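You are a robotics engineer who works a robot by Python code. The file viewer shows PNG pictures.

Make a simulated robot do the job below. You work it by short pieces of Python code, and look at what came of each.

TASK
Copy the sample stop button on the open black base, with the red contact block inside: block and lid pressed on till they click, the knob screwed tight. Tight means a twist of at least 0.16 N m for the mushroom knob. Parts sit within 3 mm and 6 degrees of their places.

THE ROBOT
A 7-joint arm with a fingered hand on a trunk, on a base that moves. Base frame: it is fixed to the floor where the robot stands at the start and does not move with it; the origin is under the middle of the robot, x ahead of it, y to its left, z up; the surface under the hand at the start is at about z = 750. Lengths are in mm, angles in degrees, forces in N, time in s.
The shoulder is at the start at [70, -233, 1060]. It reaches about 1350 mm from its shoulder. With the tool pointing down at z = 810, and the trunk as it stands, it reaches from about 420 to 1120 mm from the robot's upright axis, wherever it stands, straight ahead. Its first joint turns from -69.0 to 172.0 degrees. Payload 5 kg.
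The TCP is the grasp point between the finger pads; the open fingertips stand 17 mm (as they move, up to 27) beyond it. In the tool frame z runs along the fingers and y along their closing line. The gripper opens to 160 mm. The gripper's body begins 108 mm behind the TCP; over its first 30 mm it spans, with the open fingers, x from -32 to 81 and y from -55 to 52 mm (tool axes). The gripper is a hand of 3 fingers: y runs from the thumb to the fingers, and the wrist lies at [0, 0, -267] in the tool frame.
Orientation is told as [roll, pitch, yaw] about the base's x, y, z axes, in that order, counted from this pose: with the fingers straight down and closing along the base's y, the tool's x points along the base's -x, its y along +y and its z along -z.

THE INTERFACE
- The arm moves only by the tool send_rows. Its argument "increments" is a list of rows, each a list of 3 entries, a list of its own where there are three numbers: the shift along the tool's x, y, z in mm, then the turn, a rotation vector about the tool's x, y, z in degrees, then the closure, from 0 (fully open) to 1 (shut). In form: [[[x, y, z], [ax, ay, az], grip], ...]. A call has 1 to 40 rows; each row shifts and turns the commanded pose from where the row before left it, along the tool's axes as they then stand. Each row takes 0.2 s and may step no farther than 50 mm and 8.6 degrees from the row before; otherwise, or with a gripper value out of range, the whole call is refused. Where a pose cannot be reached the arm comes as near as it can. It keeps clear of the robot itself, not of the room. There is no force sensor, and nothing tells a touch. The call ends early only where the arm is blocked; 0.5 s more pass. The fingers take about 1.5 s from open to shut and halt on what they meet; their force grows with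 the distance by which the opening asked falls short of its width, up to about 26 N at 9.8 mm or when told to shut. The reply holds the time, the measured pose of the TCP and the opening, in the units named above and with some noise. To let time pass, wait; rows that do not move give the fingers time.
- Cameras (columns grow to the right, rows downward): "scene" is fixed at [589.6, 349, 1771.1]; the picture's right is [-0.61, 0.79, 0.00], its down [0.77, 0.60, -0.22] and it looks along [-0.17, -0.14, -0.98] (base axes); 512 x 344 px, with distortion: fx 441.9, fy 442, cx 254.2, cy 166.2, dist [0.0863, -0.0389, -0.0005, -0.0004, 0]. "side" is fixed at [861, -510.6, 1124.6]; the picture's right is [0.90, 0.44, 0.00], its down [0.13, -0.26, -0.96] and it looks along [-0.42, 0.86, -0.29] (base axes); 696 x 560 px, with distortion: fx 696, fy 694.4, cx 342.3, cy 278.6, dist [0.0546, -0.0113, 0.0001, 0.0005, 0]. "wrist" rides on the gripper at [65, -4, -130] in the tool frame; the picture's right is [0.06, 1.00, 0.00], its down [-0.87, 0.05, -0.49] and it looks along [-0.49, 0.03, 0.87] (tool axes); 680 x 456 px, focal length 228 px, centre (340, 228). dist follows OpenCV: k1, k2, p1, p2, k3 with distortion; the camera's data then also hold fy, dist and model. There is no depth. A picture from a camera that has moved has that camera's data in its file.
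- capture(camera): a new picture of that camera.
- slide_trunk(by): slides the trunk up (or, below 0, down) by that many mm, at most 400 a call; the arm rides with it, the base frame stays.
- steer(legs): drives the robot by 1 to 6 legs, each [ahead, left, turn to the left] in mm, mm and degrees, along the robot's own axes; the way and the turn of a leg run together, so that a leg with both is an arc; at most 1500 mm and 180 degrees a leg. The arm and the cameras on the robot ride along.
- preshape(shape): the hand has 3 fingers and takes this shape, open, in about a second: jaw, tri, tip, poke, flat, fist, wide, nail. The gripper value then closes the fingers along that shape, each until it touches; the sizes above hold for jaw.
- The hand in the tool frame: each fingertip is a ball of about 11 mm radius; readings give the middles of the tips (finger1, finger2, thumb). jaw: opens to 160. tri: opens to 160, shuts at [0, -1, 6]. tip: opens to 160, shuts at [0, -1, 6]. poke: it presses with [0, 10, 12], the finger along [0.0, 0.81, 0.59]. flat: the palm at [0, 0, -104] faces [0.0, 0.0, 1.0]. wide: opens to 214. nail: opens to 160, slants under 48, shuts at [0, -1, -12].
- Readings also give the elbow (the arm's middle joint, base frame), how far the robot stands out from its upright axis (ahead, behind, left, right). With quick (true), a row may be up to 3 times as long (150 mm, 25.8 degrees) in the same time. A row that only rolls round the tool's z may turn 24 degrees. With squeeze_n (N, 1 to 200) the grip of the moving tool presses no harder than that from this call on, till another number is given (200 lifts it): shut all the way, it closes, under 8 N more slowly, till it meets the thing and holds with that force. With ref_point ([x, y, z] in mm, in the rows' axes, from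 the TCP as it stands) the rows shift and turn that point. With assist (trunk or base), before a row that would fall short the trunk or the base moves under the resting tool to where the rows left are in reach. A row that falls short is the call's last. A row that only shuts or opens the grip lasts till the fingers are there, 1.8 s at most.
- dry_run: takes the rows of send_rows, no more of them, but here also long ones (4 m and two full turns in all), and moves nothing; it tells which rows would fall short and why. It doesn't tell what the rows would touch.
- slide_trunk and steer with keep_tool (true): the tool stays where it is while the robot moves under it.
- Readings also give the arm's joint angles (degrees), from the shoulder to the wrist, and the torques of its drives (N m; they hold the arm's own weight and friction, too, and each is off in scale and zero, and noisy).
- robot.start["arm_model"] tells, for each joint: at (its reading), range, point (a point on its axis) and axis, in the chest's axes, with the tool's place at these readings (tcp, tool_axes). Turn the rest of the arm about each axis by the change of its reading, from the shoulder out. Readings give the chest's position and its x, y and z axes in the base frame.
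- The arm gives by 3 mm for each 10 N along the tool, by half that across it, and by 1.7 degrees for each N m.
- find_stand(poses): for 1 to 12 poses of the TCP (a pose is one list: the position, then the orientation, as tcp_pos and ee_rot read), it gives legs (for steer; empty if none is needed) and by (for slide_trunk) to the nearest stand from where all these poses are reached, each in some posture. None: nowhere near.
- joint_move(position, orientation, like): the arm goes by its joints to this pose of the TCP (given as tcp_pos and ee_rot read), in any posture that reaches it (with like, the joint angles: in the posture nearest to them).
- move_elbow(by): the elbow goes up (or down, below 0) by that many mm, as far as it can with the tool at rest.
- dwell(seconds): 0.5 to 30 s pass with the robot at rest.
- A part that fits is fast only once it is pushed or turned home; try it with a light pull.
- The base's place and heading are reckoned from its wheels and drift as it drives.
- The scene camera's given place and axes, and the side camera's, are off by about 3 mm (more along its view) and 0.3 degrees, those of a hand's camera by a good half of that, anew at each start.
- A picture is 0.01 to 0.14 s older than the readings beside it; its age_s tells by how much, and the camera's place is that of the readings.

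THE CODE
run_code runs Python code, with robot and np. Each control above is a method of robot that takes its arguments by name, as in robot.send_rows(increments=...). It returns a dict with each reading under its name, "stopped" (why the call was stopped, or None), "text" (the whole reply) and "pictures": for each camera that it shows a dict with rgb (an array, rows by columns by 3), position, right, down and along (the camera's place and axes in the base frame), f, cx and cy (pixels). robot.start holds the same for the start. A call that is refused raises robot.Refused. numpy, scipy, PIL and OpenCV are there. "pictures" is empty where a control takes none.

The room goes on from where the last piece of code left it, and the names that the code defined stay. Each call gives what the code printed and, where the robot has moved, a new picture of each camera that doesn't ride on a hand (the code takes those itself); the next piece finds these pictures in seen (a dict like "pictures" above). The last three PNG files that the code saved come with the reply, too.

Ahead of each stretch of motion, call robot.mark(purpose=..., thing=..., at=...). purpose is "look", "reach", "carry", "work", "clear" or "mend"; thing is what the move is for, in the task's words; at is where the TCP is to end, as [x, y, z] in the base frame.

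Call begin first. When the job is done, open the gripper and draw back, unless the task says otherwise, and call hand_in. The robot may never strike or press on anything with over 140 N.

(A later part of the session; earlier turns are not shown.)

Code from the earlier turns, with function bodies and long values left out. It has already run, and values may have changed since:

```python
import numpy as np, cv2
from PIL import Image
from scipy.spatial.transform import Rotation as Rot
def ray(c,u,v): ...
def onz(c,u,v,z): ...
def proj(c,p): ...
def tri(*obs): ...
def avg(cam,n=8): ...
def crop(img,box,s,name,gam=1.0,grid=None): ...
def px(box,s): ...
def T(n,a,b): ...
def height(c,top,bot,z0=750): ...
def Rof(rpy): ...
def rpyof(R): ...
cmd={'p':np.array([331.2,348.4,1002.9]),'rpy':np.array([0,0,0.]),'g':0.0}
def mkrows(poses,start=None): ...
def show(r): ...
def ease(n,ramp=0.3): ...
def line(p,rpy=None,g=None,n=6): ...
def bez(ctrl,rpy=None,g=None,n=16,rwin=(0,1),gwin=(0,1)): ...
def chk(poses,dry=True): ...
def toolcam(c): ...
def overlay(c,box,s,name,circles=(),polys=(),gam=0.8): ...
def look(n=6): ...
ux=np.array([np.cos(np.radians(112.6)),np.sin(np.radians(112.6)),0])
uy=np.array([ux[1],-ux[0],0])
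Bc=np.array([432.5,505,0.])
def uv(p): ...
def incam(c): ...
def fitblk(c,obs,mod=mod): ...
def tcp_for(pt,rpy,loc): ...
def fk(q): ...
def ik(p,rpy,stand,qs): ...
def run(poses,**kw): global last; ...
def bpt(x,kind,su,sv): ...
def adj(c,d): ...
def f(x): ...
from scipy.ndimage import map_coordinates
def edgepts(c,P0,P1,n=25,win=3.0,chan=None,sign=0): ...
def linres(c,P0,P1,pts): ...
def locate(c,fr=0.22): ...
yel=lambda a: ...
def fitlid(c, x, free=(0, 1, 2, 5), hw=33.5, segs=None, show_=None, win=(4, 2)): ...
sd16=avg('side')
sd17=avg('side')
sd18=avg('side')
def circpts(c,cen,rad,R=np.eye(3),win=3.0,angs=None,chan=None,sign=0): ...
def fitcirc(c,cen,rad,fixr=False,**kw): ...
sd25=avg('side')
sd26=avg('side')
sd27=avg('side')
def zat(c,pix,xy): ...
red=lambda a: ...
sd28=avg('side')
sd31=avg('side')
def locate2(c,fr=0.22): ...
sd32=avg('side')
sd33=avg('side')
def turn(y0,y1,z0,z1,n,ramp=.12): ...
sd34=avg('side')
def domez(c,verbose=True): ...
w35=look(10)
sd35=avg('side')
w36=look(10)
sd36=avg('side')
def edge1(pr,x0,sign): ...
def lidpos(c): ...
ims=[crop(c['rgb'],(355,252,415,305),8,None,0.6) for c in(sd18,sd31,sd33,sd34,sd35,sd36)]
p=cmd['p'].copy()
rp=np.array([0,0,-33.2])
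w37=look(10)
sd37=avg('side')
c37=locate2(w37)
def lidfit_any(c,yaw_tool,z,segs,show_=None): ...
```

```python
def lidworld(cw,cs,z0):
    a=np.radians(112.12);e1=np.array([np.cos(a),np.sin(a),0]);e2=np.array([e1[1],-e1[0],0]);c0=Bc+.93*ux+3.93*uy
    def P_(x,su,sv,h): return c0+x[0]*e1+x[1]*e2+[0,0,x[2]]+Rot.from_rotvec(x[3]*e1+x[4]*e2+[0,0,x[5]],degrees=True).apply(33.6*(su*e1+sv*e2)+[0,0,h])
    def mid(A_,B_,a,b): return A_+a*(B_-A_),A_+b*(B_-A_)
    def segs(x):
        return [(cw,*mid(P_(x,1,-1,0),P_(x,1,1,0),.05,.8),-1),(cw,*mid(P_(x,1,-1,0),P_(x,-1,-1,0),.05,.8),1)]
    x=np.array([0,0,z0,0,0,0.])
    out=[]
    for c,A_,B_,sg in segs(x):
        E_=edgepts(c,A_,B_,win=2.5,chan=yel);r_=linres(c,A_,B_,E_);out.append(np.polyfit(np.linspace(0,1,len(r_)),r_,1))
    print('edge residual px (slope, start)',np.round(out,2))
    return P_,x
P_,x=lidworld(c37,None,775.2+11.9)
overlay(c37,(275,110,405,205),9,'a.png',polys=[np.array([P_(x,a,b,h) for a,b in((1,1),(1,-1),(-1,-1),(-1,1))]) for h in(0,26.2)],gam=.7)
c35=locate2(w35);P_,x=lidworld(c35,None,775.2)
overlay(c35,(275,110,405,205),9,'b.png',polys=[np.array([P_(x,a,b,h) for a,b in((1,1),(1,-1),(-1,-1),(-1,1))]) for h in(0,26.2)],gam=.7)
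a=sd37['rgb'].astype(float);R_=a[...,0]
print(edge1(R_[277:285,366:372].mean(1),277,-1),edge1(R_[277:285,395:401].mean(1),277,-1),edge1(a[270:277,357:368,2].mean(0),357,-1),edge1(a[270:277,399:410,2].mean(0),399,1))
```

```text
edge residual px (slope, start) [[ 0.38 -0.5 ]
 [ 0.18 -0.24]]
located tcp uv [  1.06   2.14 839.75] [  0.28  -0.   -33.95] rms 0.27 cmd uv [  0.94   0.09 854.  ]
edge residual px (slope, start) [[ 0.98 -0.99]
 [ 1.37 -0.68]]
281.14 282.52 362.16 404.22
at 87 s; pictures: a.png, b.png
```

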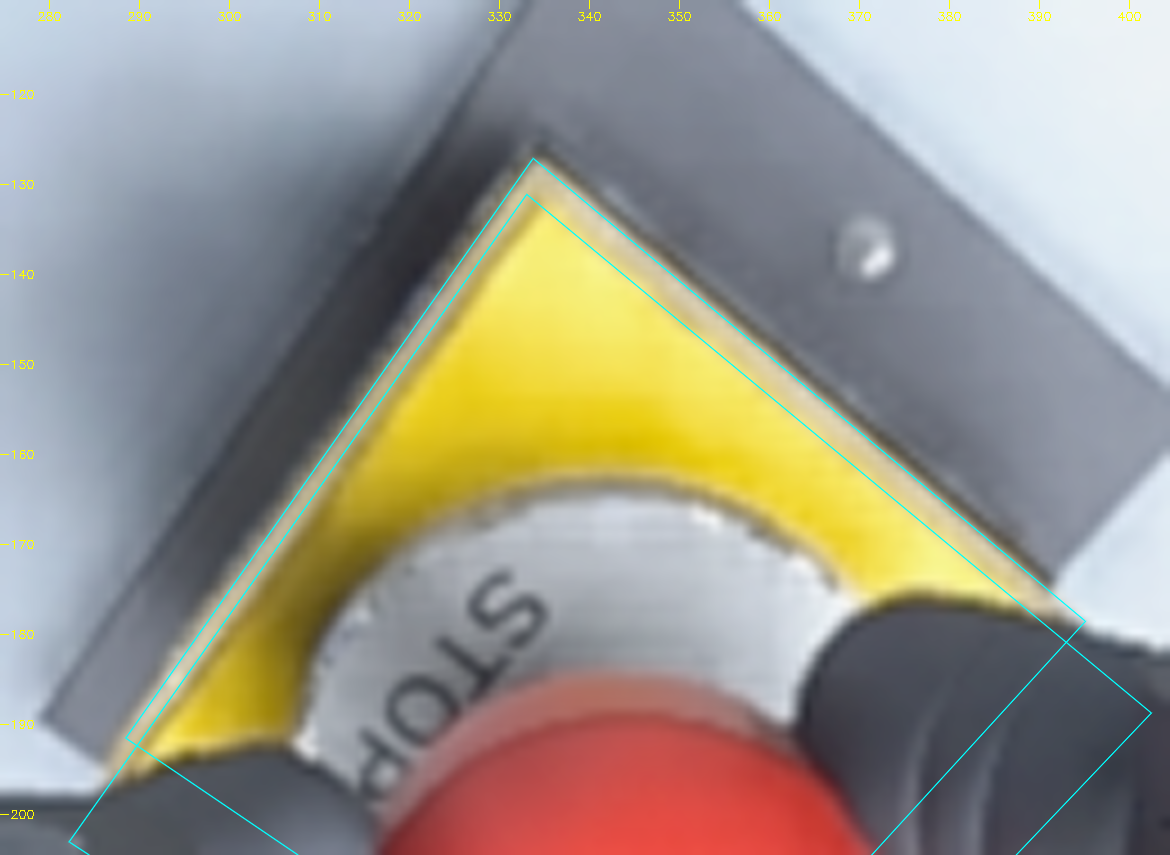

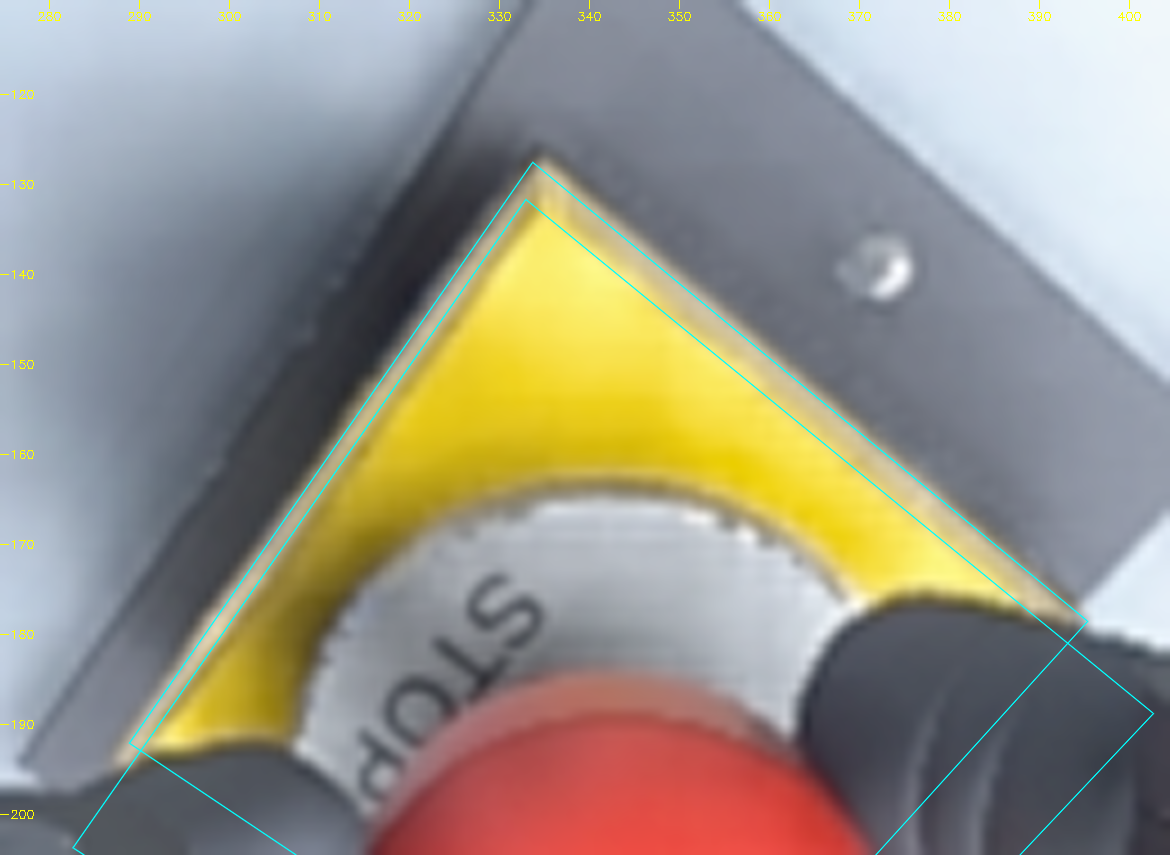

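```python
loc=np.array([-1.5,1.5,64.]);B0=cmd['p']+Rof(cmd['rpy'])@loc
rp=np.array([1.3,0,-32.9]);p=B0-Rof(rp)@loc;print(uv(p))
robot.mark(purpose='mend',thing='yellow lid',at=[p[0],p[1],832])
r=run([(np.array([p[0],p[1],z]),rp,1) for z in(852.5,850,847.5,845,842.5,840,837,834,832)])
w38=look(10);sd38=avg('side');c38=locate2(w38);print({k:float(v) for k,v in lidpos(sd38).items()});domez(sd38)
crop(sd38['rgb'],(345,215,425,305),12,'b.png',0.6,10)
P_,x=lidworld(c38,None,775.2)
overlay(c38,(275,110,405,255),7,'a.png',polys=[np.array([P_(x,a,b,h) for a,b in((1,1),(1,-1),(-1,-1),(-1,1))]) for h in(0,26.2)],gam=.7)
```

```text
[  0.1   -1.11 853.95]
t 89.4 stop None tcp [432.1, 504.9, 840.9] [1.5, -0.1, -33.0] w 30.5 | cmd [431.44 504.67 832.  ] [  1.3   0.  -32.9]
 tips [[15.0, 23.9, 6.4], [-14.5, 27.7, 6.5], [-0.8, -25.4, 3.6]] 
 q [116.5, -6.9, -101.5, 97.1, -71.5, 22.6, 161.3] 
 tq [48.04, 3.46, 6.48, 0.35, -0.39, -0.14, -0.51] chest [4.6, -0.2, 1059.3] elbow [573.6, 101.8, 1302.1]
joints allow a turn about the tool's z of [10.0, -200.0]
cam-tcp [430.29 505.49 840.76] [  1.64  -0.08 -32.96] err [-1.15  0.82  8.76] [ 0.34 -0.08 -0.06]
located tcp uv [  0.2    0.88 839.05] [  1.64  -0.08 -33.15] rms 0.38 cmd uv [  0.1   -1.11 832.  ]
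{'botL': 288.56, 'botR': 288.96, 'topL': 273.42, 'topR': 273.46, 'left': 361.76, 'right': 403.94}
top [239.4 239.4] dark steps [247.58 253.32 258.82]
edge residual px (slope, start) [[-0.08  0.23]
 [ 0.13  0.54]]
at 89 s; pictures: scene, side, b.png, a.png
```

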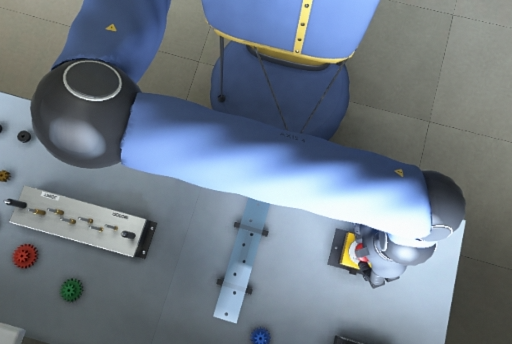

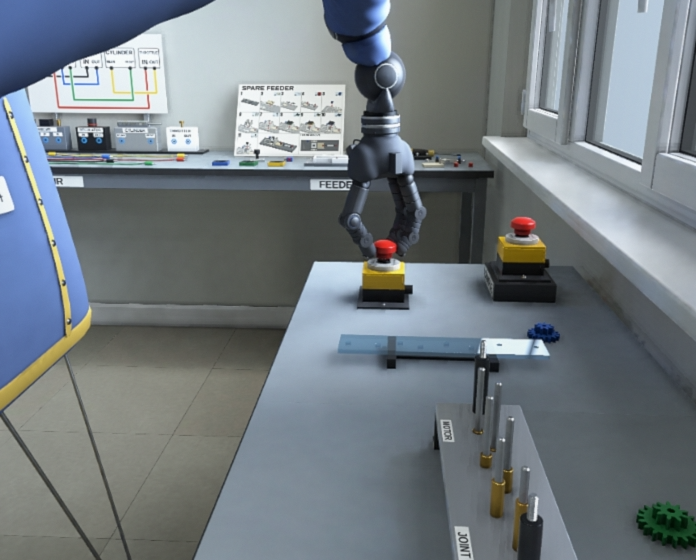

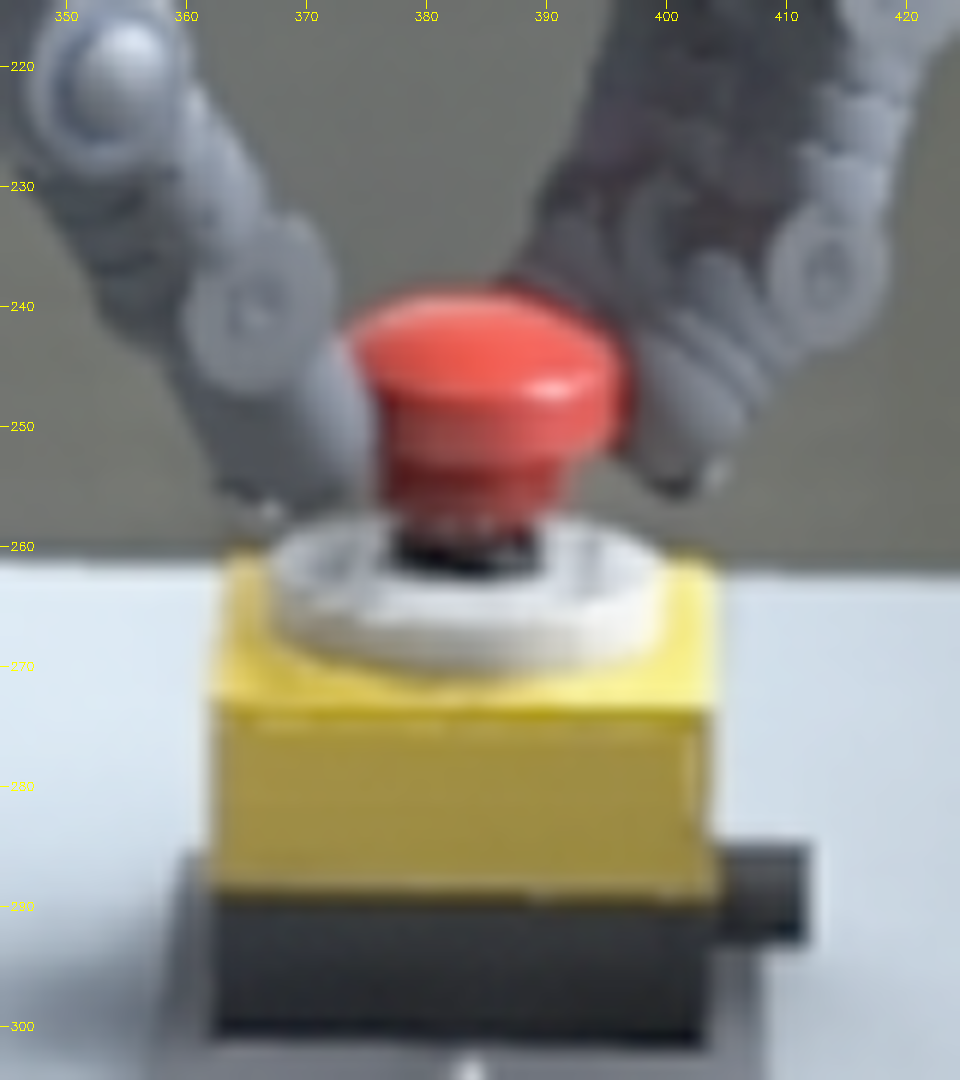

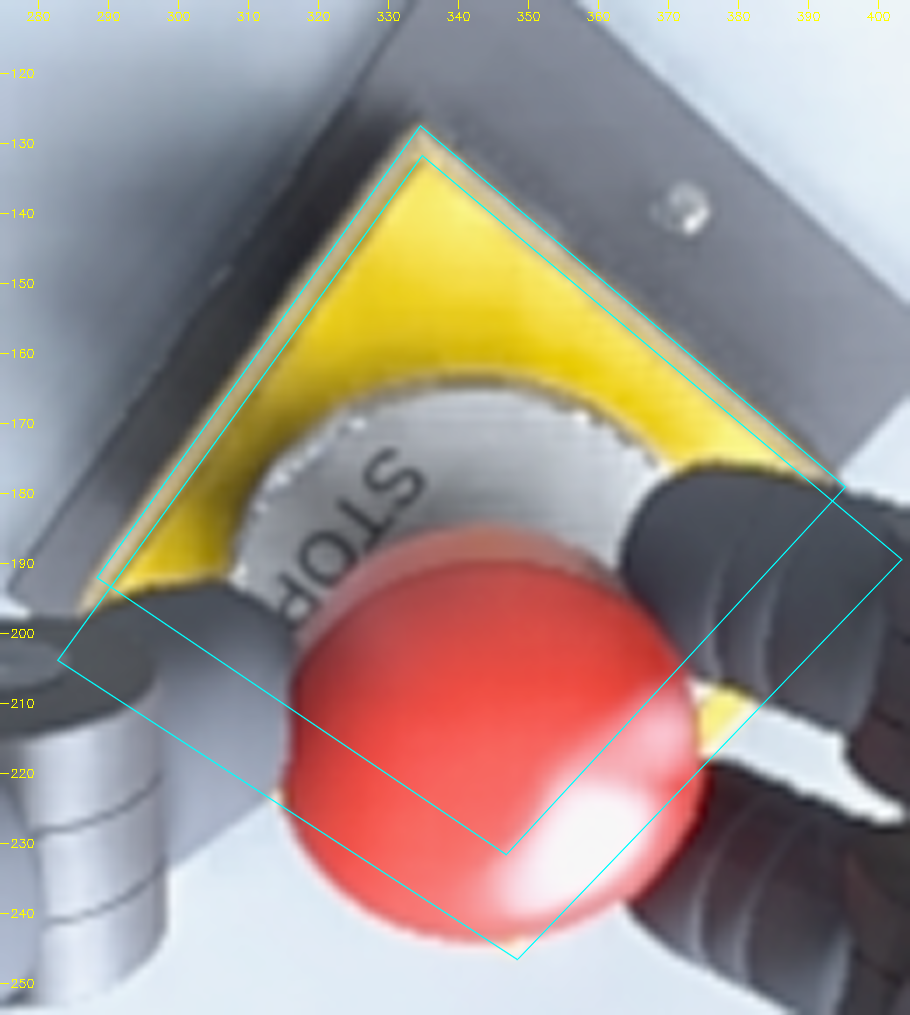

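```python
p=cmd['p'].copy()
robot.mark(purpose='work',thing='yellow lid',at=[p[0],p[1],844.4])
r=run([(np.array([p[0],p[1],z]),rp,1) for z in(835.5,839,842,843.5,844.4)])
w39=look(10);sd39=avg('side');c39=locate2(w39);print({k:float(v) for k,v in lidpos(sd39).items()});domez(sd39)
crop(sd39['rgb'],(345,215,425,305),12,'b.png',0.6,10)
```

```text
t 90.5 stop None tcp [431.9, 504.0, 843.5] [1.4, -0.1, -32.9] w 30.2 | cmd [431.44 504.67 844.4 ] [  1.3   0.  -32.9]
 tips [[15.0, 23.9, 6.4], [-14.5, 27.7, 6.5], [-0.8, -25.4, 3.6]] 
 q [116.8, -6.8, -101.1, 97.2, -71.9, 22.9, 161.3] 
 tq [65.43, 8.8, 18.0, -2.55, -0.86, 0.11, -0.44] chest [4.9, 1.9, 1058.1] elbow [572.7, 102.8, 1301.8]
joints allow a turn about the tool's z of [10.0, -210.0]
cam-tcp [431.61 505.62 845.  ] [  1.48  -0.13 -32.94] err [0.17 0.95 0.6 ] [ 0.18 -0.13 -0.04]
located tcp uv [ -0.12   0.36 842.02] [  1.48  -0.13 -33.2 ] rms 0.25 cmd uv [  0.1   -1.11 844.4 ]
{'botL': 287.5, 'botR': 287.7, 'topL': 272.12, 'topR': 272.06, 'left': 361.64, 'right': 403.76}
top [238.3 238.3] dark steps [246.48 251.64 257.74]
at 91 s; pictures: scene, side, b.png
```

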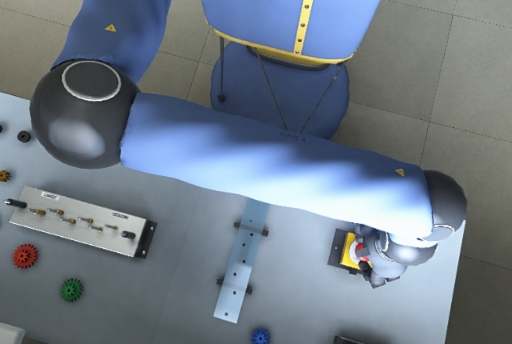

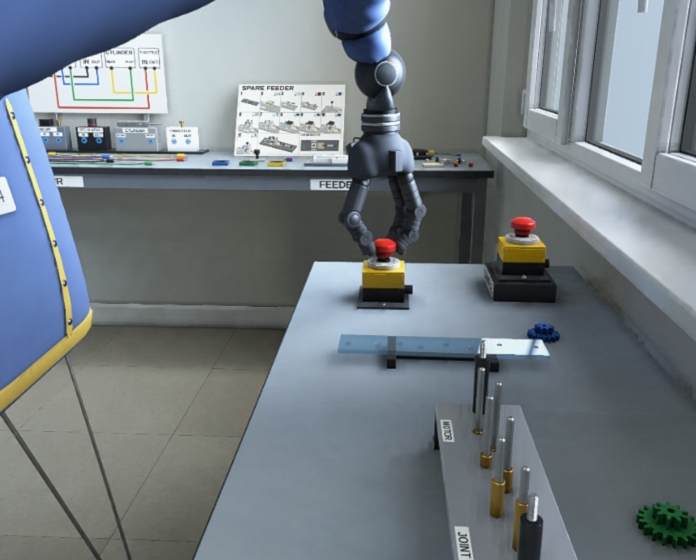

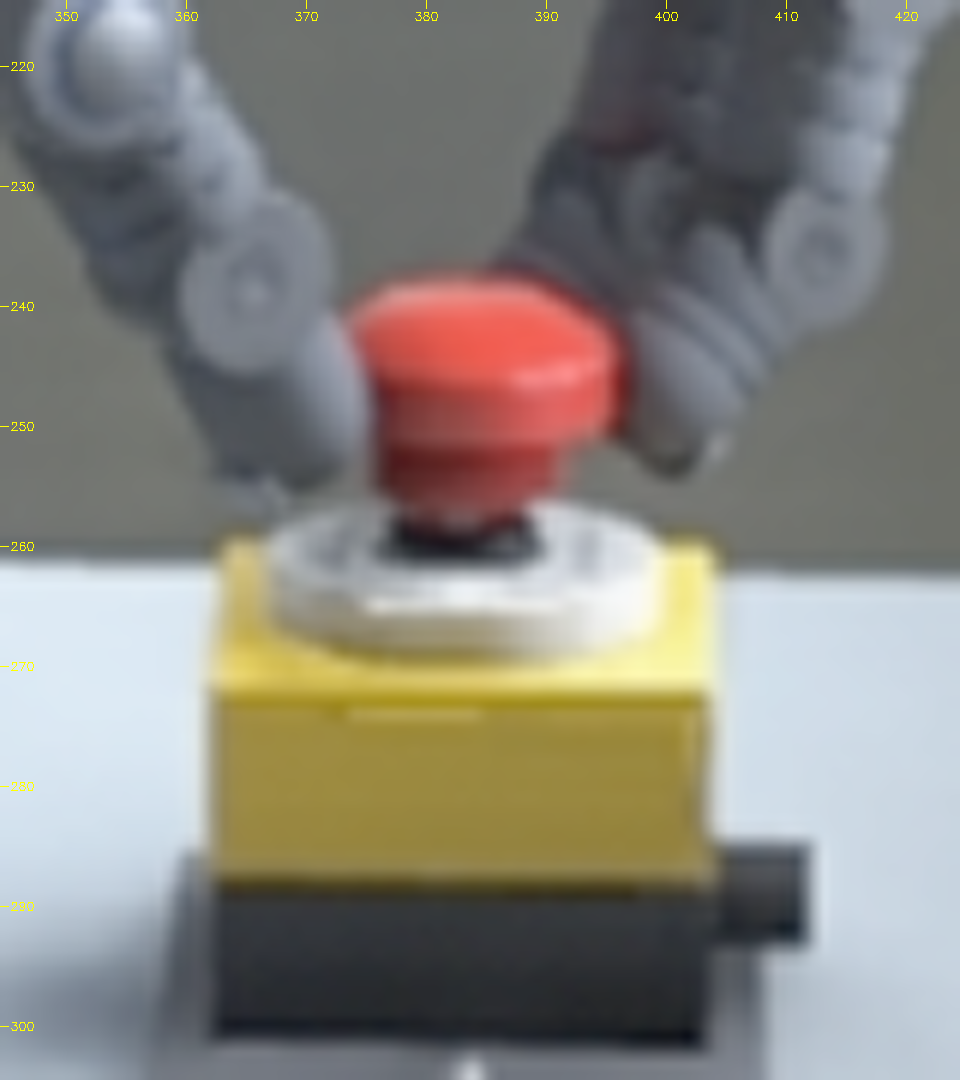

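```python
p=cmd['p'].copy()
robot.mark(purpose='mend',thing='yellow lid',at=[p[0],p[1],884])
r=run([(np.array([p[0],p[1],z]),rp,1) for z in(847,852,860,870,879,884)])
w40=look(10);sd40=avg('side');c40=locate2(w40)
crop(sd40['rgb'],(345,200,425,305),10,'b.png',0.6,10)
pt,Rt=toolcam(c40)
P_,x=lidworld(c40,None,775.2+pt[2]-839.9)
overlay(c40,(275,90,405,255),7,'a.png',polys=[np.array([P_(x,a,b,h) for a,b in((1,1),(1,-1),(-1,-1),(-1,1))]) for h in(0,26.2)],gam=.7)
```

```text
t 92.1 stop None tcp [431.4, 505.6, 882.6] [1.3, -0.1, -32.9] w 30.2 | cmd [431.44 504.67 884.  ] [  1.3   0.  -32.9]
 tips [[15.0, 23.9, 6.4], [-14.5, 27.7, 6.5], [-0.8, -25.4, 3.6]] 
 q [119.4, -6.4, -99.6, 96.3, -73.2, 26.1, 160.3] 
 tq [66.48, 9.16, 18.25, -3.98, -0.81, -0.23, -0.54] chest [4.9, 1.7, 1058.2] elbow [562.5, 96.0, 1325.8]
joints allow a turn about the tool's z of [10.0, -210.0]
cam-tcp [430.15 505.06 883.94] [  1.33  -0.1  -32.97] err [-1.29  0.39 -0.06] [ 0.03 -0.1  -0.07]
located tcp uv [ -0.37   0.81 881.46] [  1.33  -0.1  -33.05] rms 0.07 cmd uv [  0.1   -1.11 884.  ]
edge residual px (slope, start) [[-0.28  0.86]
 [-0.17  1.02]]
at 92 s; pictures: scene, side, b.png, a.png
```

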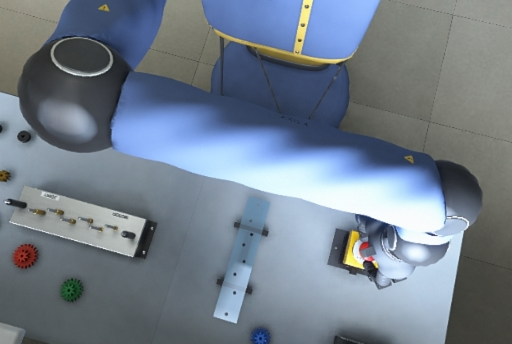

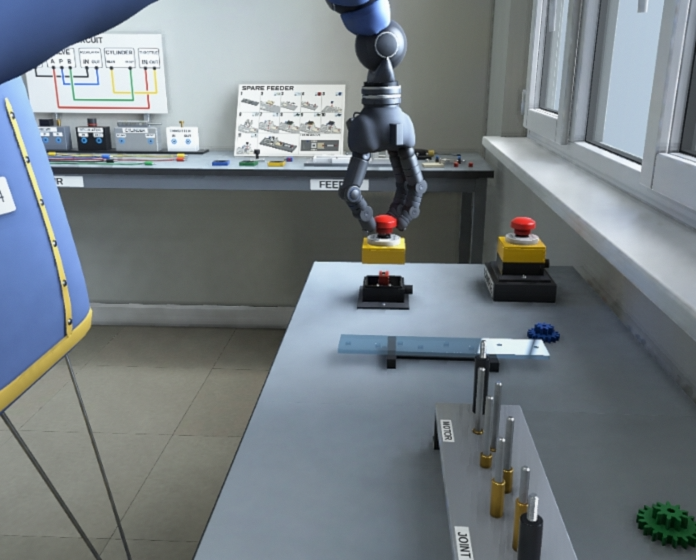

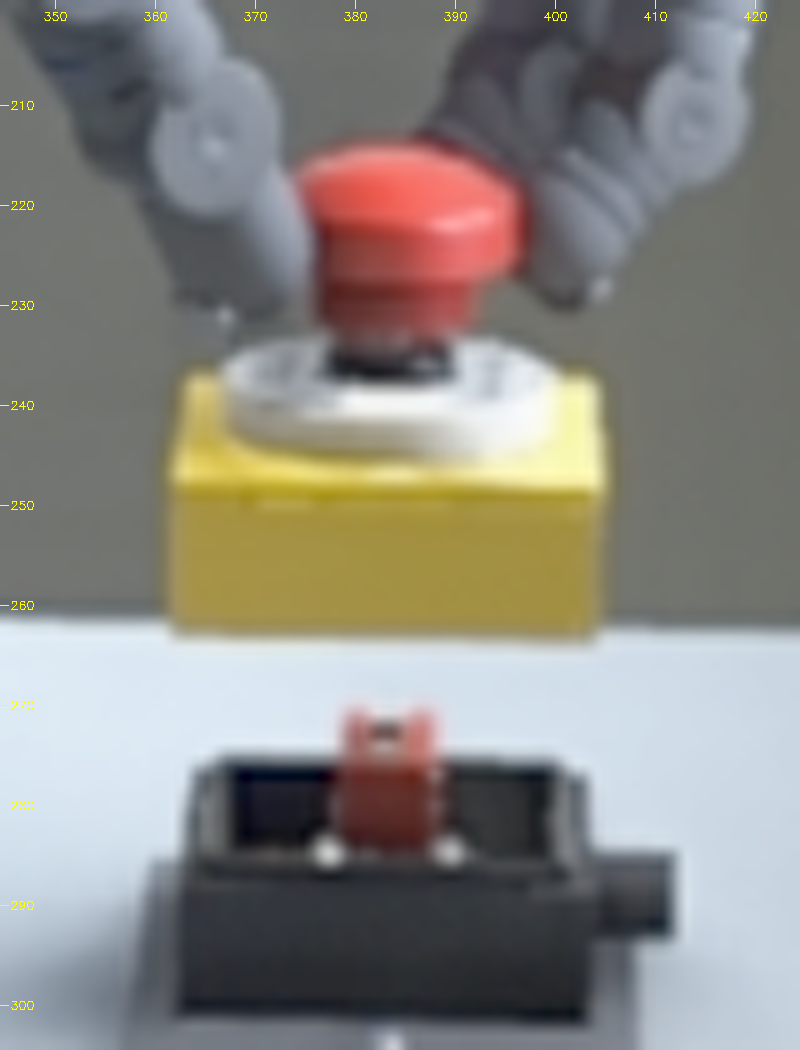

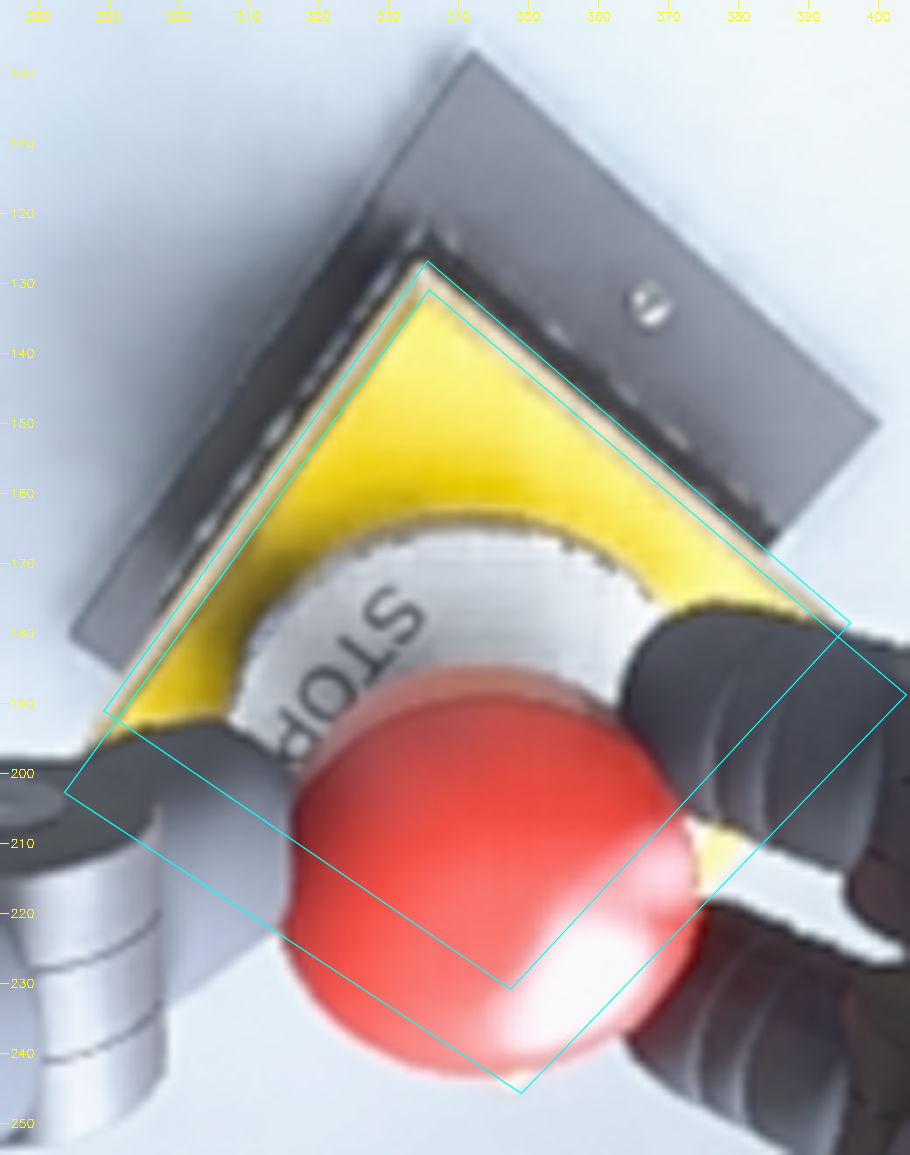

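```python
p=cmd['p']+0.55*ux+1.0*uy
robot.mark(purpose='mend',thing='yellow lid',at=[p[0],p[1],841.2])
r=run([(np.array([p[0],p[1],z]),rp,1) for z in(880,871,861,853,849,846,843.5,841.2)])
w41=look(10);sd41=avg('side');c41=locate2(w41);print({k:float(v) for k,v in lidpos(sd41).items()});domez(sd41)
P_,x=lidworld(c41,None,775.2)
crop(sd41['rgb'],(345,215,425,305),12,'b.png',0.6,10)
```

```text
t 93.9 stop None tcp [432.0, 506.6, 843.3] [1.3, -0.1, -32.9] w 30.2 | cmd [432.15 505.56 841.2 ] [  1.3   0.  -32.9]
 tips [[15.0, 23.9, 6.4], [-14.5, 27.7, 6.5], [-0.8, -25.4, 3.6]] 
 q [116.7, -7.0, -101.4, 96.9, -71.7, 23.0, 161.2] 
 tq [64.7, 7.45, 17.06, -2.48, -0.6, -0.17, -0.5] chest [4.6, 1.7, 1060.0] elbow [573.7, 105.1, 1301.8]
joints allow a turn about the tool's z of [10.0, -200.0]
cam-tcp [431.71 506.39 843.28] [  1.37  -0.21 -32.97] err [-0.43  0.83  2.08] [ 0.07 -0.21 -0.07]
located tcp uv [  0.96   1.5  840.91] [  1.37  -0.21 -33.1 ] rms 0.27 cmd uv [  0.65  -0.11 841.2 ]
{'botL': 287.64, 'botR': 288.16, 'topL': 272.34, 'topR': 272.52, 'left': 362.3, 'right': 404.26}
top [238.48 238.44] dark steps [246.64 252.44 258.42 260.32]
edge residual px (slope, start) [[ 0.11 -0.26]
 [ 0.06 -0.52]]
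at 94 s; pictures: scene, side, b.png
```

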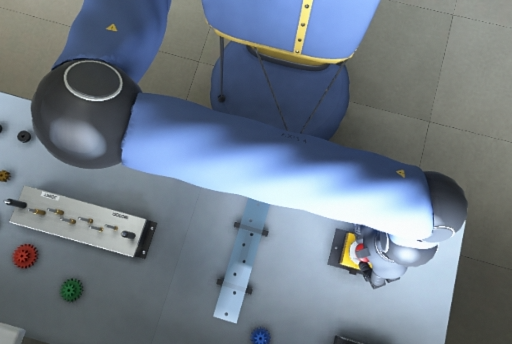

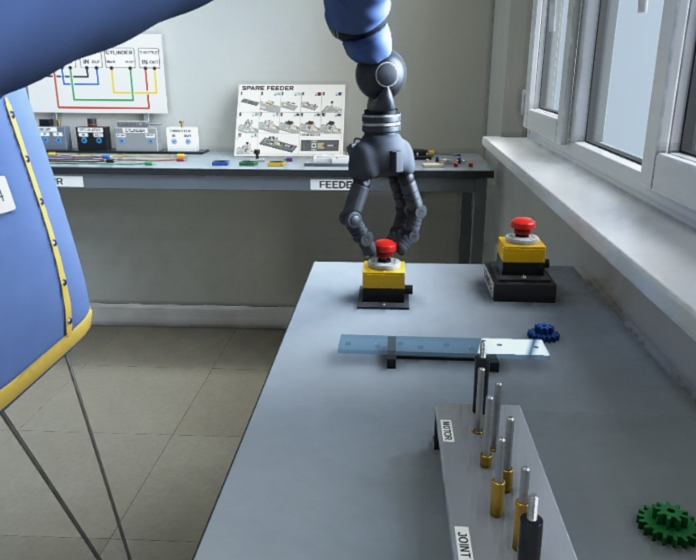

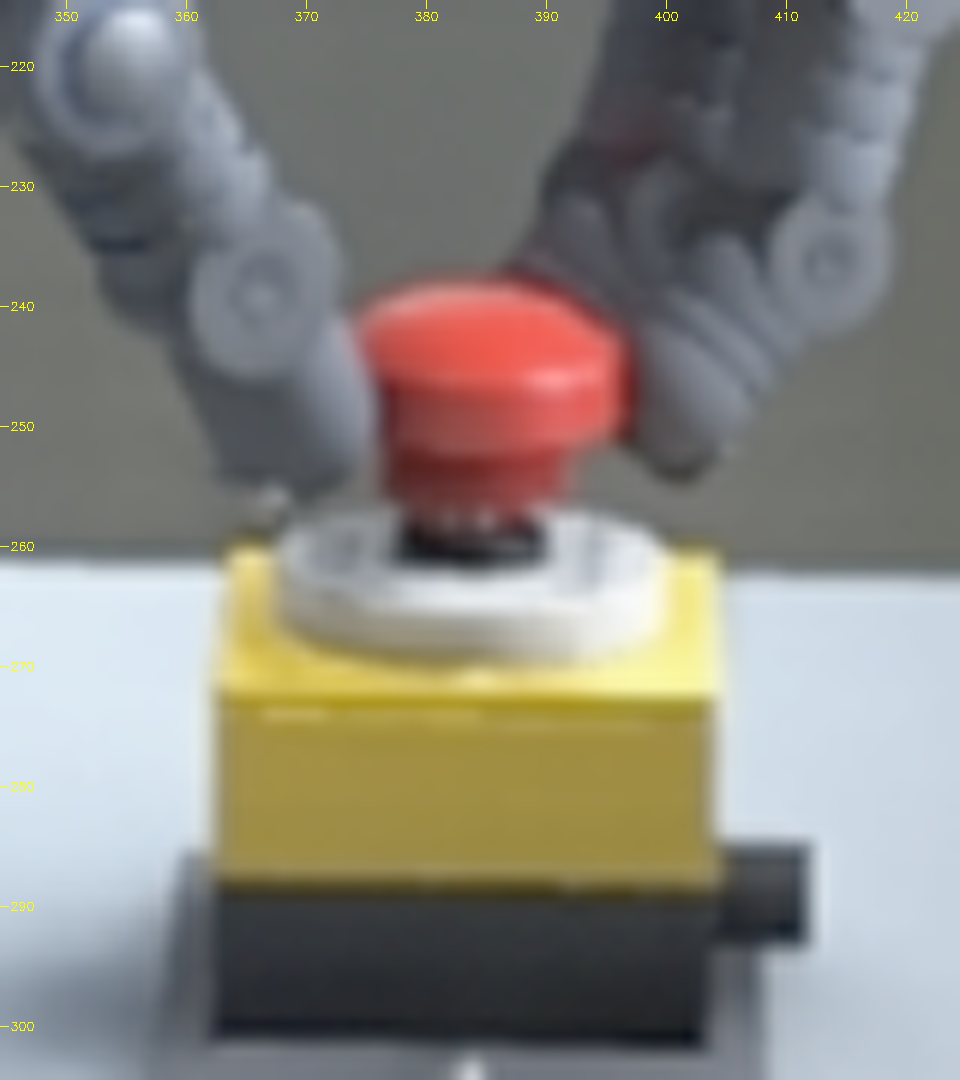

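```python
p=cmd['p'].copy()
robot.mark(purpose='work',thing='yellow lid',at=[p[0],p[1],832])
r=run([(np.array([p[0],p[1],z]),rp,1) for z in(838.5,836,834,832)])
w42=look(6);sd42=avg('side');c42=locate2(w42);print({k:float(v) for k,v in lidpos(sd42).items()});domez(sd42)
robot.mark(purpose='work',thing='yellow lid',at=[p[0],p[1],844.2])
r=run([(np.array([p[0],p[1],z]),rp,1) for z in(835.5,839,842,843.4,844.2)])
w43=look(10);sd43=avg('side');c43=locate2(w43);print({k:float(v) for k,v in lidpos(sd43).items()});domez(sd43)
crop(sd43['rgb'],(345,215,425,305),12,'b.png',0.6,10)
```

```text
t 94.8 stop None tcp [432.1, 506.4, 841.3] [1.5, -0.1, -33.0] w 30.7 | cmd [432.15 505.56 832.  ] [  1.3   0.  -32.9]
 tips [[15.0, 23.9, 6.4], [-14.5, 27.7, 6.5], [-0.8, -25.4, 3.6]] 
 q [116.4, -6.9, -101.5, 96.9, -71.6, 22.7, 161.2] 
 tq [50.03, 3.78, 8.13, -0.39, -0.31, -0.28, -0.45] chest [3.7, 0.1, 1059.2] elbow [574.8, 105.7, 1302.4]
joints allow a turn about the tool's z of [10.0, -200.0]
cam-tcp [432.18 506.34 840.97] [  1.53  -0.27 -33.06] err [0.03 0.78 8.97] [ 0.23 -0.27 -0.16]
located tcp uv [  0.81   1.56 839.09] [  1.53  -0.27 -33.14] rms 0.3 cmd uv [  0.65  -0.11 832.  ]
{'botL': 288.52, 'botR': 288.8, 'topL': 273.26, 'topR': 273.44, 'left': 362.32, 'right': 404.3}
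top [239.4 239.4] dark steps [247.56 253.28 259.06]
t 96.1 stop None tcp [432.6, 505.9, 844.7] [1.3, 0.0, -32.9] w 30.3 | cmd [432.15 505.56 844.2 ] [  1.3   0.  -32.9]
 tips [[15.0, 23.9, 6.4], [-14.5, 27.7, 6.5], [-0.8, -25.4, 3.6]] 
 q [116.7, -6.9, -101.1, 96.9, -72.0, 23.1, 161.1] 
 tq [67.93, 8.21, 18.88, -3.64, -0.79, -0.21, -0.42] chest [4.4, 1.1, 1060.4] elbow [567.6, 105.1, 1301.5]
joints allow a turn about the tool's z of [10.0, -200.0]
cam-tcp [431.17 507.01 844.5 ] [  1.48  -0.22 -32.95] err [-0.98  1.45  0.3 ] [ 0.18 -0.22 -0.05]
located tcp uv [  0.77   1.18 842.73] [  1.48  -0.22 -33.08] rms 0.23 cmd uv [  0.65  -0.11 844.2 ]
{'botL': 286.62, 'botR': 287.28, 'topL': 273.68, 'topR': 271.48, 'left': 362.22, 'right': 404.18}
top [237.58 237.52] dark steps [245.62 250.98 257.44 259.2 ]
at 96 s; pictures: scene, side, b.png
```

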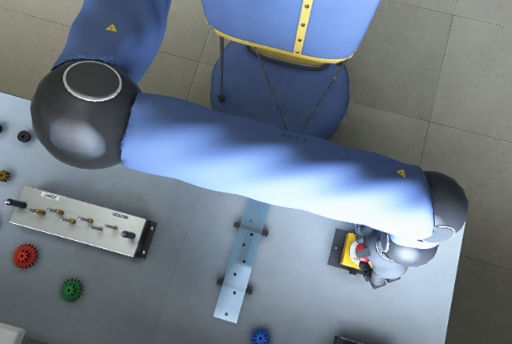

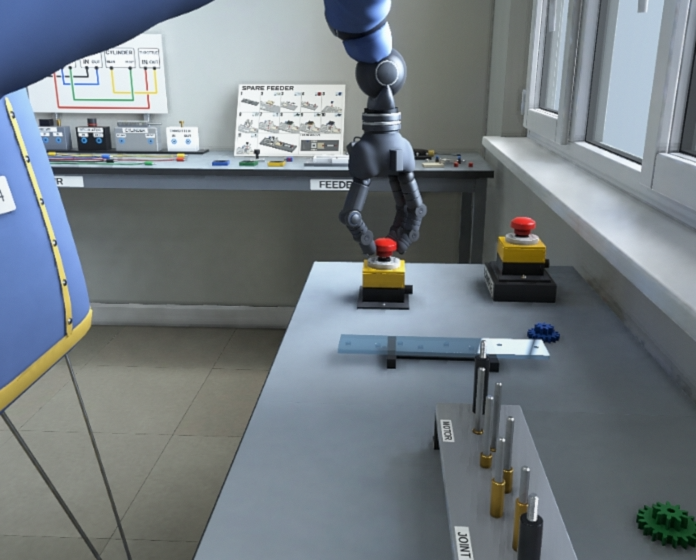

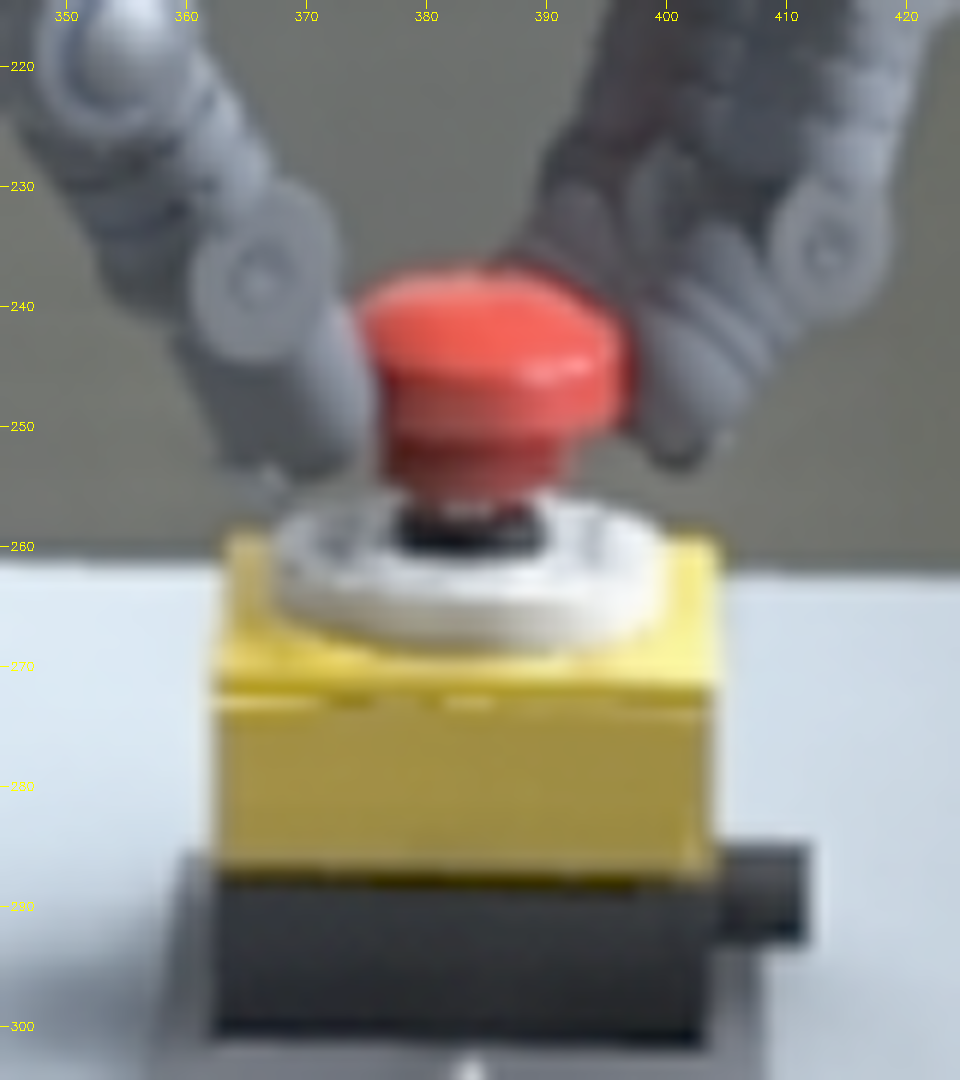

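```python
p=cmd['p'].copy()
robot.mark(purpose='mend',thing='yellow lid',at=[p[0],p[1],841])
r=run([(np.array([p[0],p[1],z]),rp,1) for z in(848,855,866,877,883,884,880,871,861,853,849,846,843.5,841)])
sd44=avg('side');w44=look(6);locate2(w44);s44=lidpos(sd44);print({k:float(v) for k,v in s44.items()})
robot.mark(purpose='work',thing='yellow lid',at=[p[0],p[1],831.5])
r=run([(np.array([p[0],p[1],z]),rp,1) for z in(838.5,836,833.5,831.5)])
sd45=avg('side');w45=look(6);locate2(w45);print({k:float(v) for k,v in lidpos(sd45).items()})
robot.mark(purpose='work',thing='yellow lid',at=[p[0],p[1],843.2])
r=run([(np.array([p[0],p[1],z]),rp,1) for z in(834,837,839.5,841.3,842.5,843.2)])
w46=look(10);sd46=avg('side');c46=locate2(w46);print({k:float(v) for k,v in lidpos(sd46).items()});domez(sd46)
crop(sd46['rgb'],(345,215,425,305),12,'b.png',0.6,10)
```

```text
t 99.2 stop None tcp [431.8, 508.0, 842.7] [1.3, 0.0, -32.9] w 30.4 | cmd [432.15 505.56 841.  ] [  1.3   0.  -32.9]
 tips [[15.0, 23.9, 6.4], [-14.5, 27.7, 6.5], [-0.8, -25.4, 3.6]] 
 q [116.7, -7.0, -101.4, 96.9, -71.8, 23.0, 161.1] 
 tq [64.52, 7.74, 17.05, -2.4, -0.66, -0.2, -0.49] chest [4.2, 0.9, 1060.3] elbow [570.8, 107.1, 1302.0]
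joints allow a turn about the tool's z of [10.0, -200.0]
cam-tcp [432.93 505.82 842.85] [  1.39  -0.27 -33.  ] err [0.79 0.26 1.85] [ 0.09 -0.27 -0.1 ]
located tcp uv [  1.12   1.63 840.8 ] [  1.39  -0.27 -33.14] rms 0.27 cmd uv [  0.65  -0.11 841.  ]
{'botL': 287.64, 'botR': 288.16, 'topL': 272.32, 'topR': 272.54, 'left': 362.32, 'right': 404.28}
t 100.1 stop None tcp [433.0, 505.8, 840.6] [1.5, -0.1, -33.0] w 30.7 | cmd [432.15 505.56 831.5 ] [  1.3   0.  -32.9]
 tips [[15.0, 23.9, 6.4], [-14.5, 27.7, 6.5], [-0.8, -25.4, 3.6]] 
 q [116.4, -6.9, -101.4, 96.9, -71.7, 22.6, 161.2] 
 tq [50.16, 5.0, 7.38, 0.11, -1.09, -0.21, -0.47] chest [4.4, -0.4, 1060.1] elbow [574.2, 103.6, 1300.3]
joints allow a turn about the tool's z of [10.0, -200.0]
cam-tcp [431.87 506.35 842.08] [  1.54  -0.11 -33.07] err [-0.28  0.79 10.58] [ 0.24 -0.11 -0.17]
located tcp uv [  0.63   1.43 839.19] [  1.54  -0.11 -33.14] rms 0.39 cmd uv [  0.65  -0.11 831.5 ]
{'botL': 288.5, 'botR': 288.78, 'topL': 273.16, 'topR': 273.44, 'left': 362.24, 'right': 404.22}
t 101.7 stop None tcp [433.2, 505.1, 843.9] [1.3, -0.1, -32.8] w 30.3 | cmd [432.15 505.56 843.2 ] [  1.3   0.  -32.9]
 tips [[15.0, 23.9, 6.4], [-14.5, 27.7, 6.5], [-0.8, -25.4, 3.6]] 
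 q [117.0, -6.9, -101.6, 97.1, -71.4, 23.3, 161.3] 
 tq [66.45, 9.32, 18.48, -2.84, -0.8, -0.38, -0.38] chest [4.9, 1.3, 1059.6] elbow [570.4, 104.9, 1305.7]
joints allow a turn about the tool's z of [10.0, -210.0]
cam-tcp [431.95 506.29 842.23] [  1.36  -0.17 -32.91] err [-0.19  0.73 -0.97] [ 0.06 -0.17 -0.01]
located tcp uv [  0.2    1.47 841.65] [  1.36  -0.17 -33.09] rms 0.24 cmd uv [  0.65  -0.11 843.2 ]
{'botL': 287.46, 'botR': 288.22, 'topL': 271.84, 'topR': 272.52, 'left': 362.24, 'right': 404.2}
top [238.44 238.42] dark steps [246.56 252.12 258.46]
at 102 s; pictures: scene, side, b.png
```

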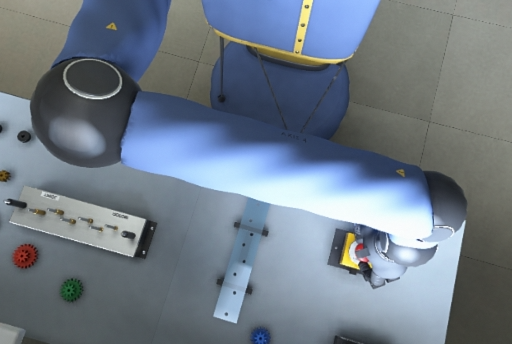

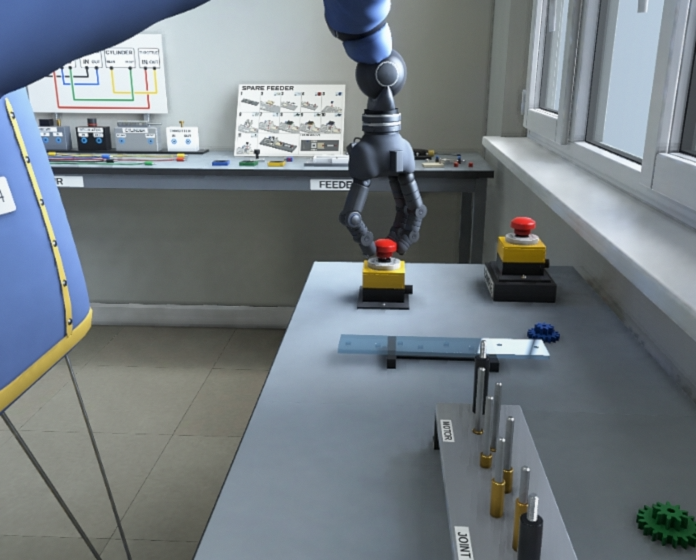

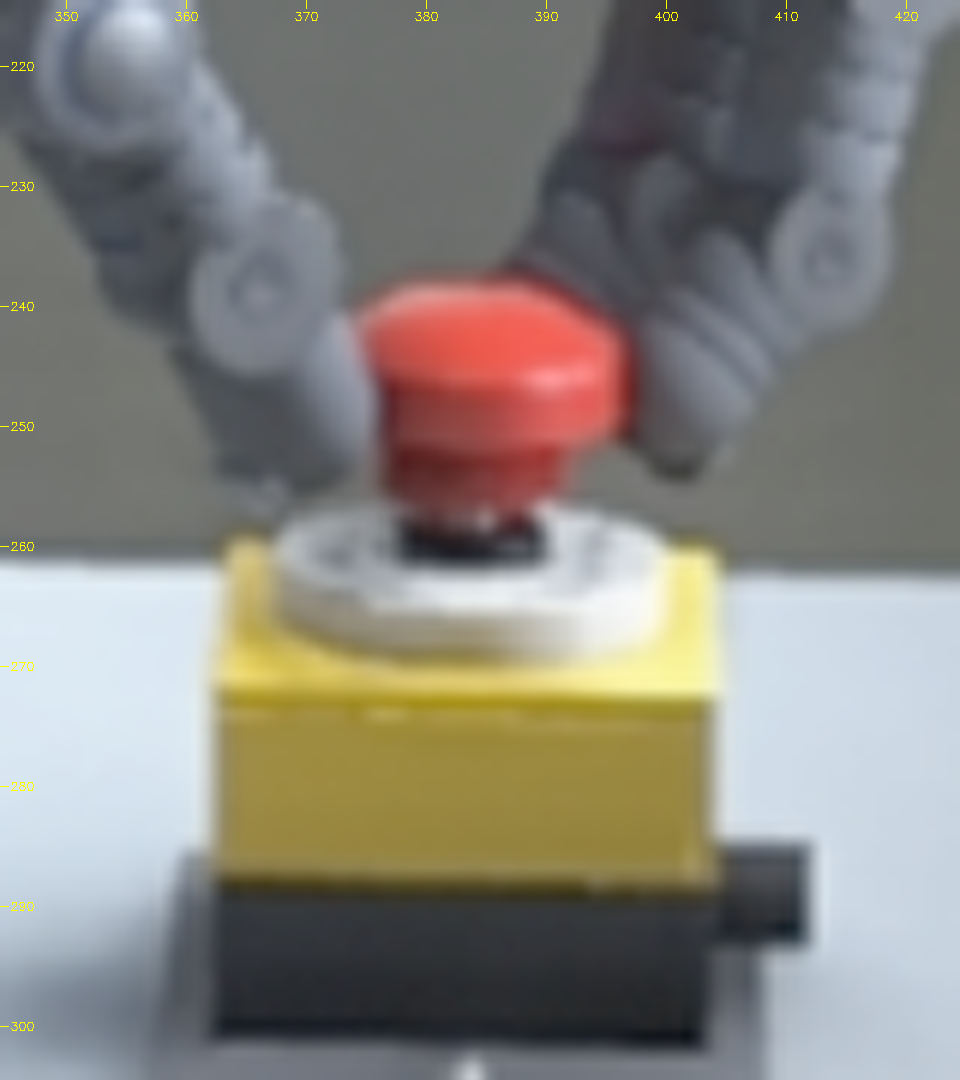

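```python
p=cmd['p'].copy()
def lz(n=16):
    c=avg('side',n);d=lidpos(c);print({k:float(v) for k,v in d.items()},'avg',round((d['botL']+d['botR'])/2,2));return c
robot.mark(purpose='mend',thing='yellow lid',at=[p[0],p[1],828])
SD={}
for zs in((841.5,840),(838,836.5)):
    r=run([(np.array([p[0],p[1],z]),rp,1) for z in zs]);SD[zs[-1]]=lz();locate2(look(4))
```

```text
t 102.3 stop None tcp [430.8, 506.2, 843.2] [1.4, -0.1, -32.8] w 30.4 | cmd [432.15 505.56 840.  ] [  1.3   0.  -32.9]
 tips [[15.0, 23.9, 6.4], [-14.5, 27.7, 6.5], [-0.8, -25.4, 3.6]] 
 q [116.9, -7.0, -101.6, 97.0, -71.4, 23.1, 161.3] 
 tq [62.48, 6.93, 15.32, -2.53, -0.51, -0.14, -0.44] chest [4.5, 0.8, 1059.9] elbow [572.2, 101.8, 1302.0]
joints allow a turn about the tool's z of [10.0, -200.0]
{'botL': 287.66, 'botR': 288.38, 'topL': 272.4, 'topR': 272.56, 'left': 362.0, 'right': 404.08} avg 288.02
cam-tcp [430.51 505.9  842.7 ] [  1.38  -0.23 -33.06] err [-1.64  0.34  2.7 ] [ 0.08 -0.23 -0.16]
located tcp uv [  0.8    1.1  840.76] [  1.38  -0.23 -33.1 ] rms 0.14 cmd uv [  0.65  -0.11 840.  ]
t 103.0 stop None tcp [431.3, 506.4, 842.5] [1.6, -0.1, -32.9] w 30.4 | cmd [432.15 505.56 836.5 ] [  1.3   0.  -32.9]
 tips [[15.0, 23.9, 6.4], [-14.5, 27.7, 6.5], [-0.8, -25.4, 3.6]] 
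 q [116.8, -6.9, -101.6, 97.1, -71.4, 22.9, 161.4] 
 tq [56.25, 6.64, 11.78, -1.04, -0.78, -0.26, -0.41] chest [3.9, 0.6, 1059.2] elbow [572.2, 101.8, 1302.0]
joints allow a turn about the tool's z of [10.0, -200.0]
{'botL': 287.72, 'botR': 288.58, 'topL': 272.5, 'topR': 272.58, 'left': 361.82, 'right': 404.04} avg 288.15
cam-tcp [430.5  505.78 842.2 ] [  1.46  -0.22 -33.05] err [-1.65  0.22  5.7 ] [ 0.16 -0.22 -0.15]
located tcp uv [  0.68   0.96 840.33] [  1.46  -0.22 -33.16] rms 0.17 cmd uv [  0.65  -0.11 836.5 ]
at 103 s; pictures: scene, side
```

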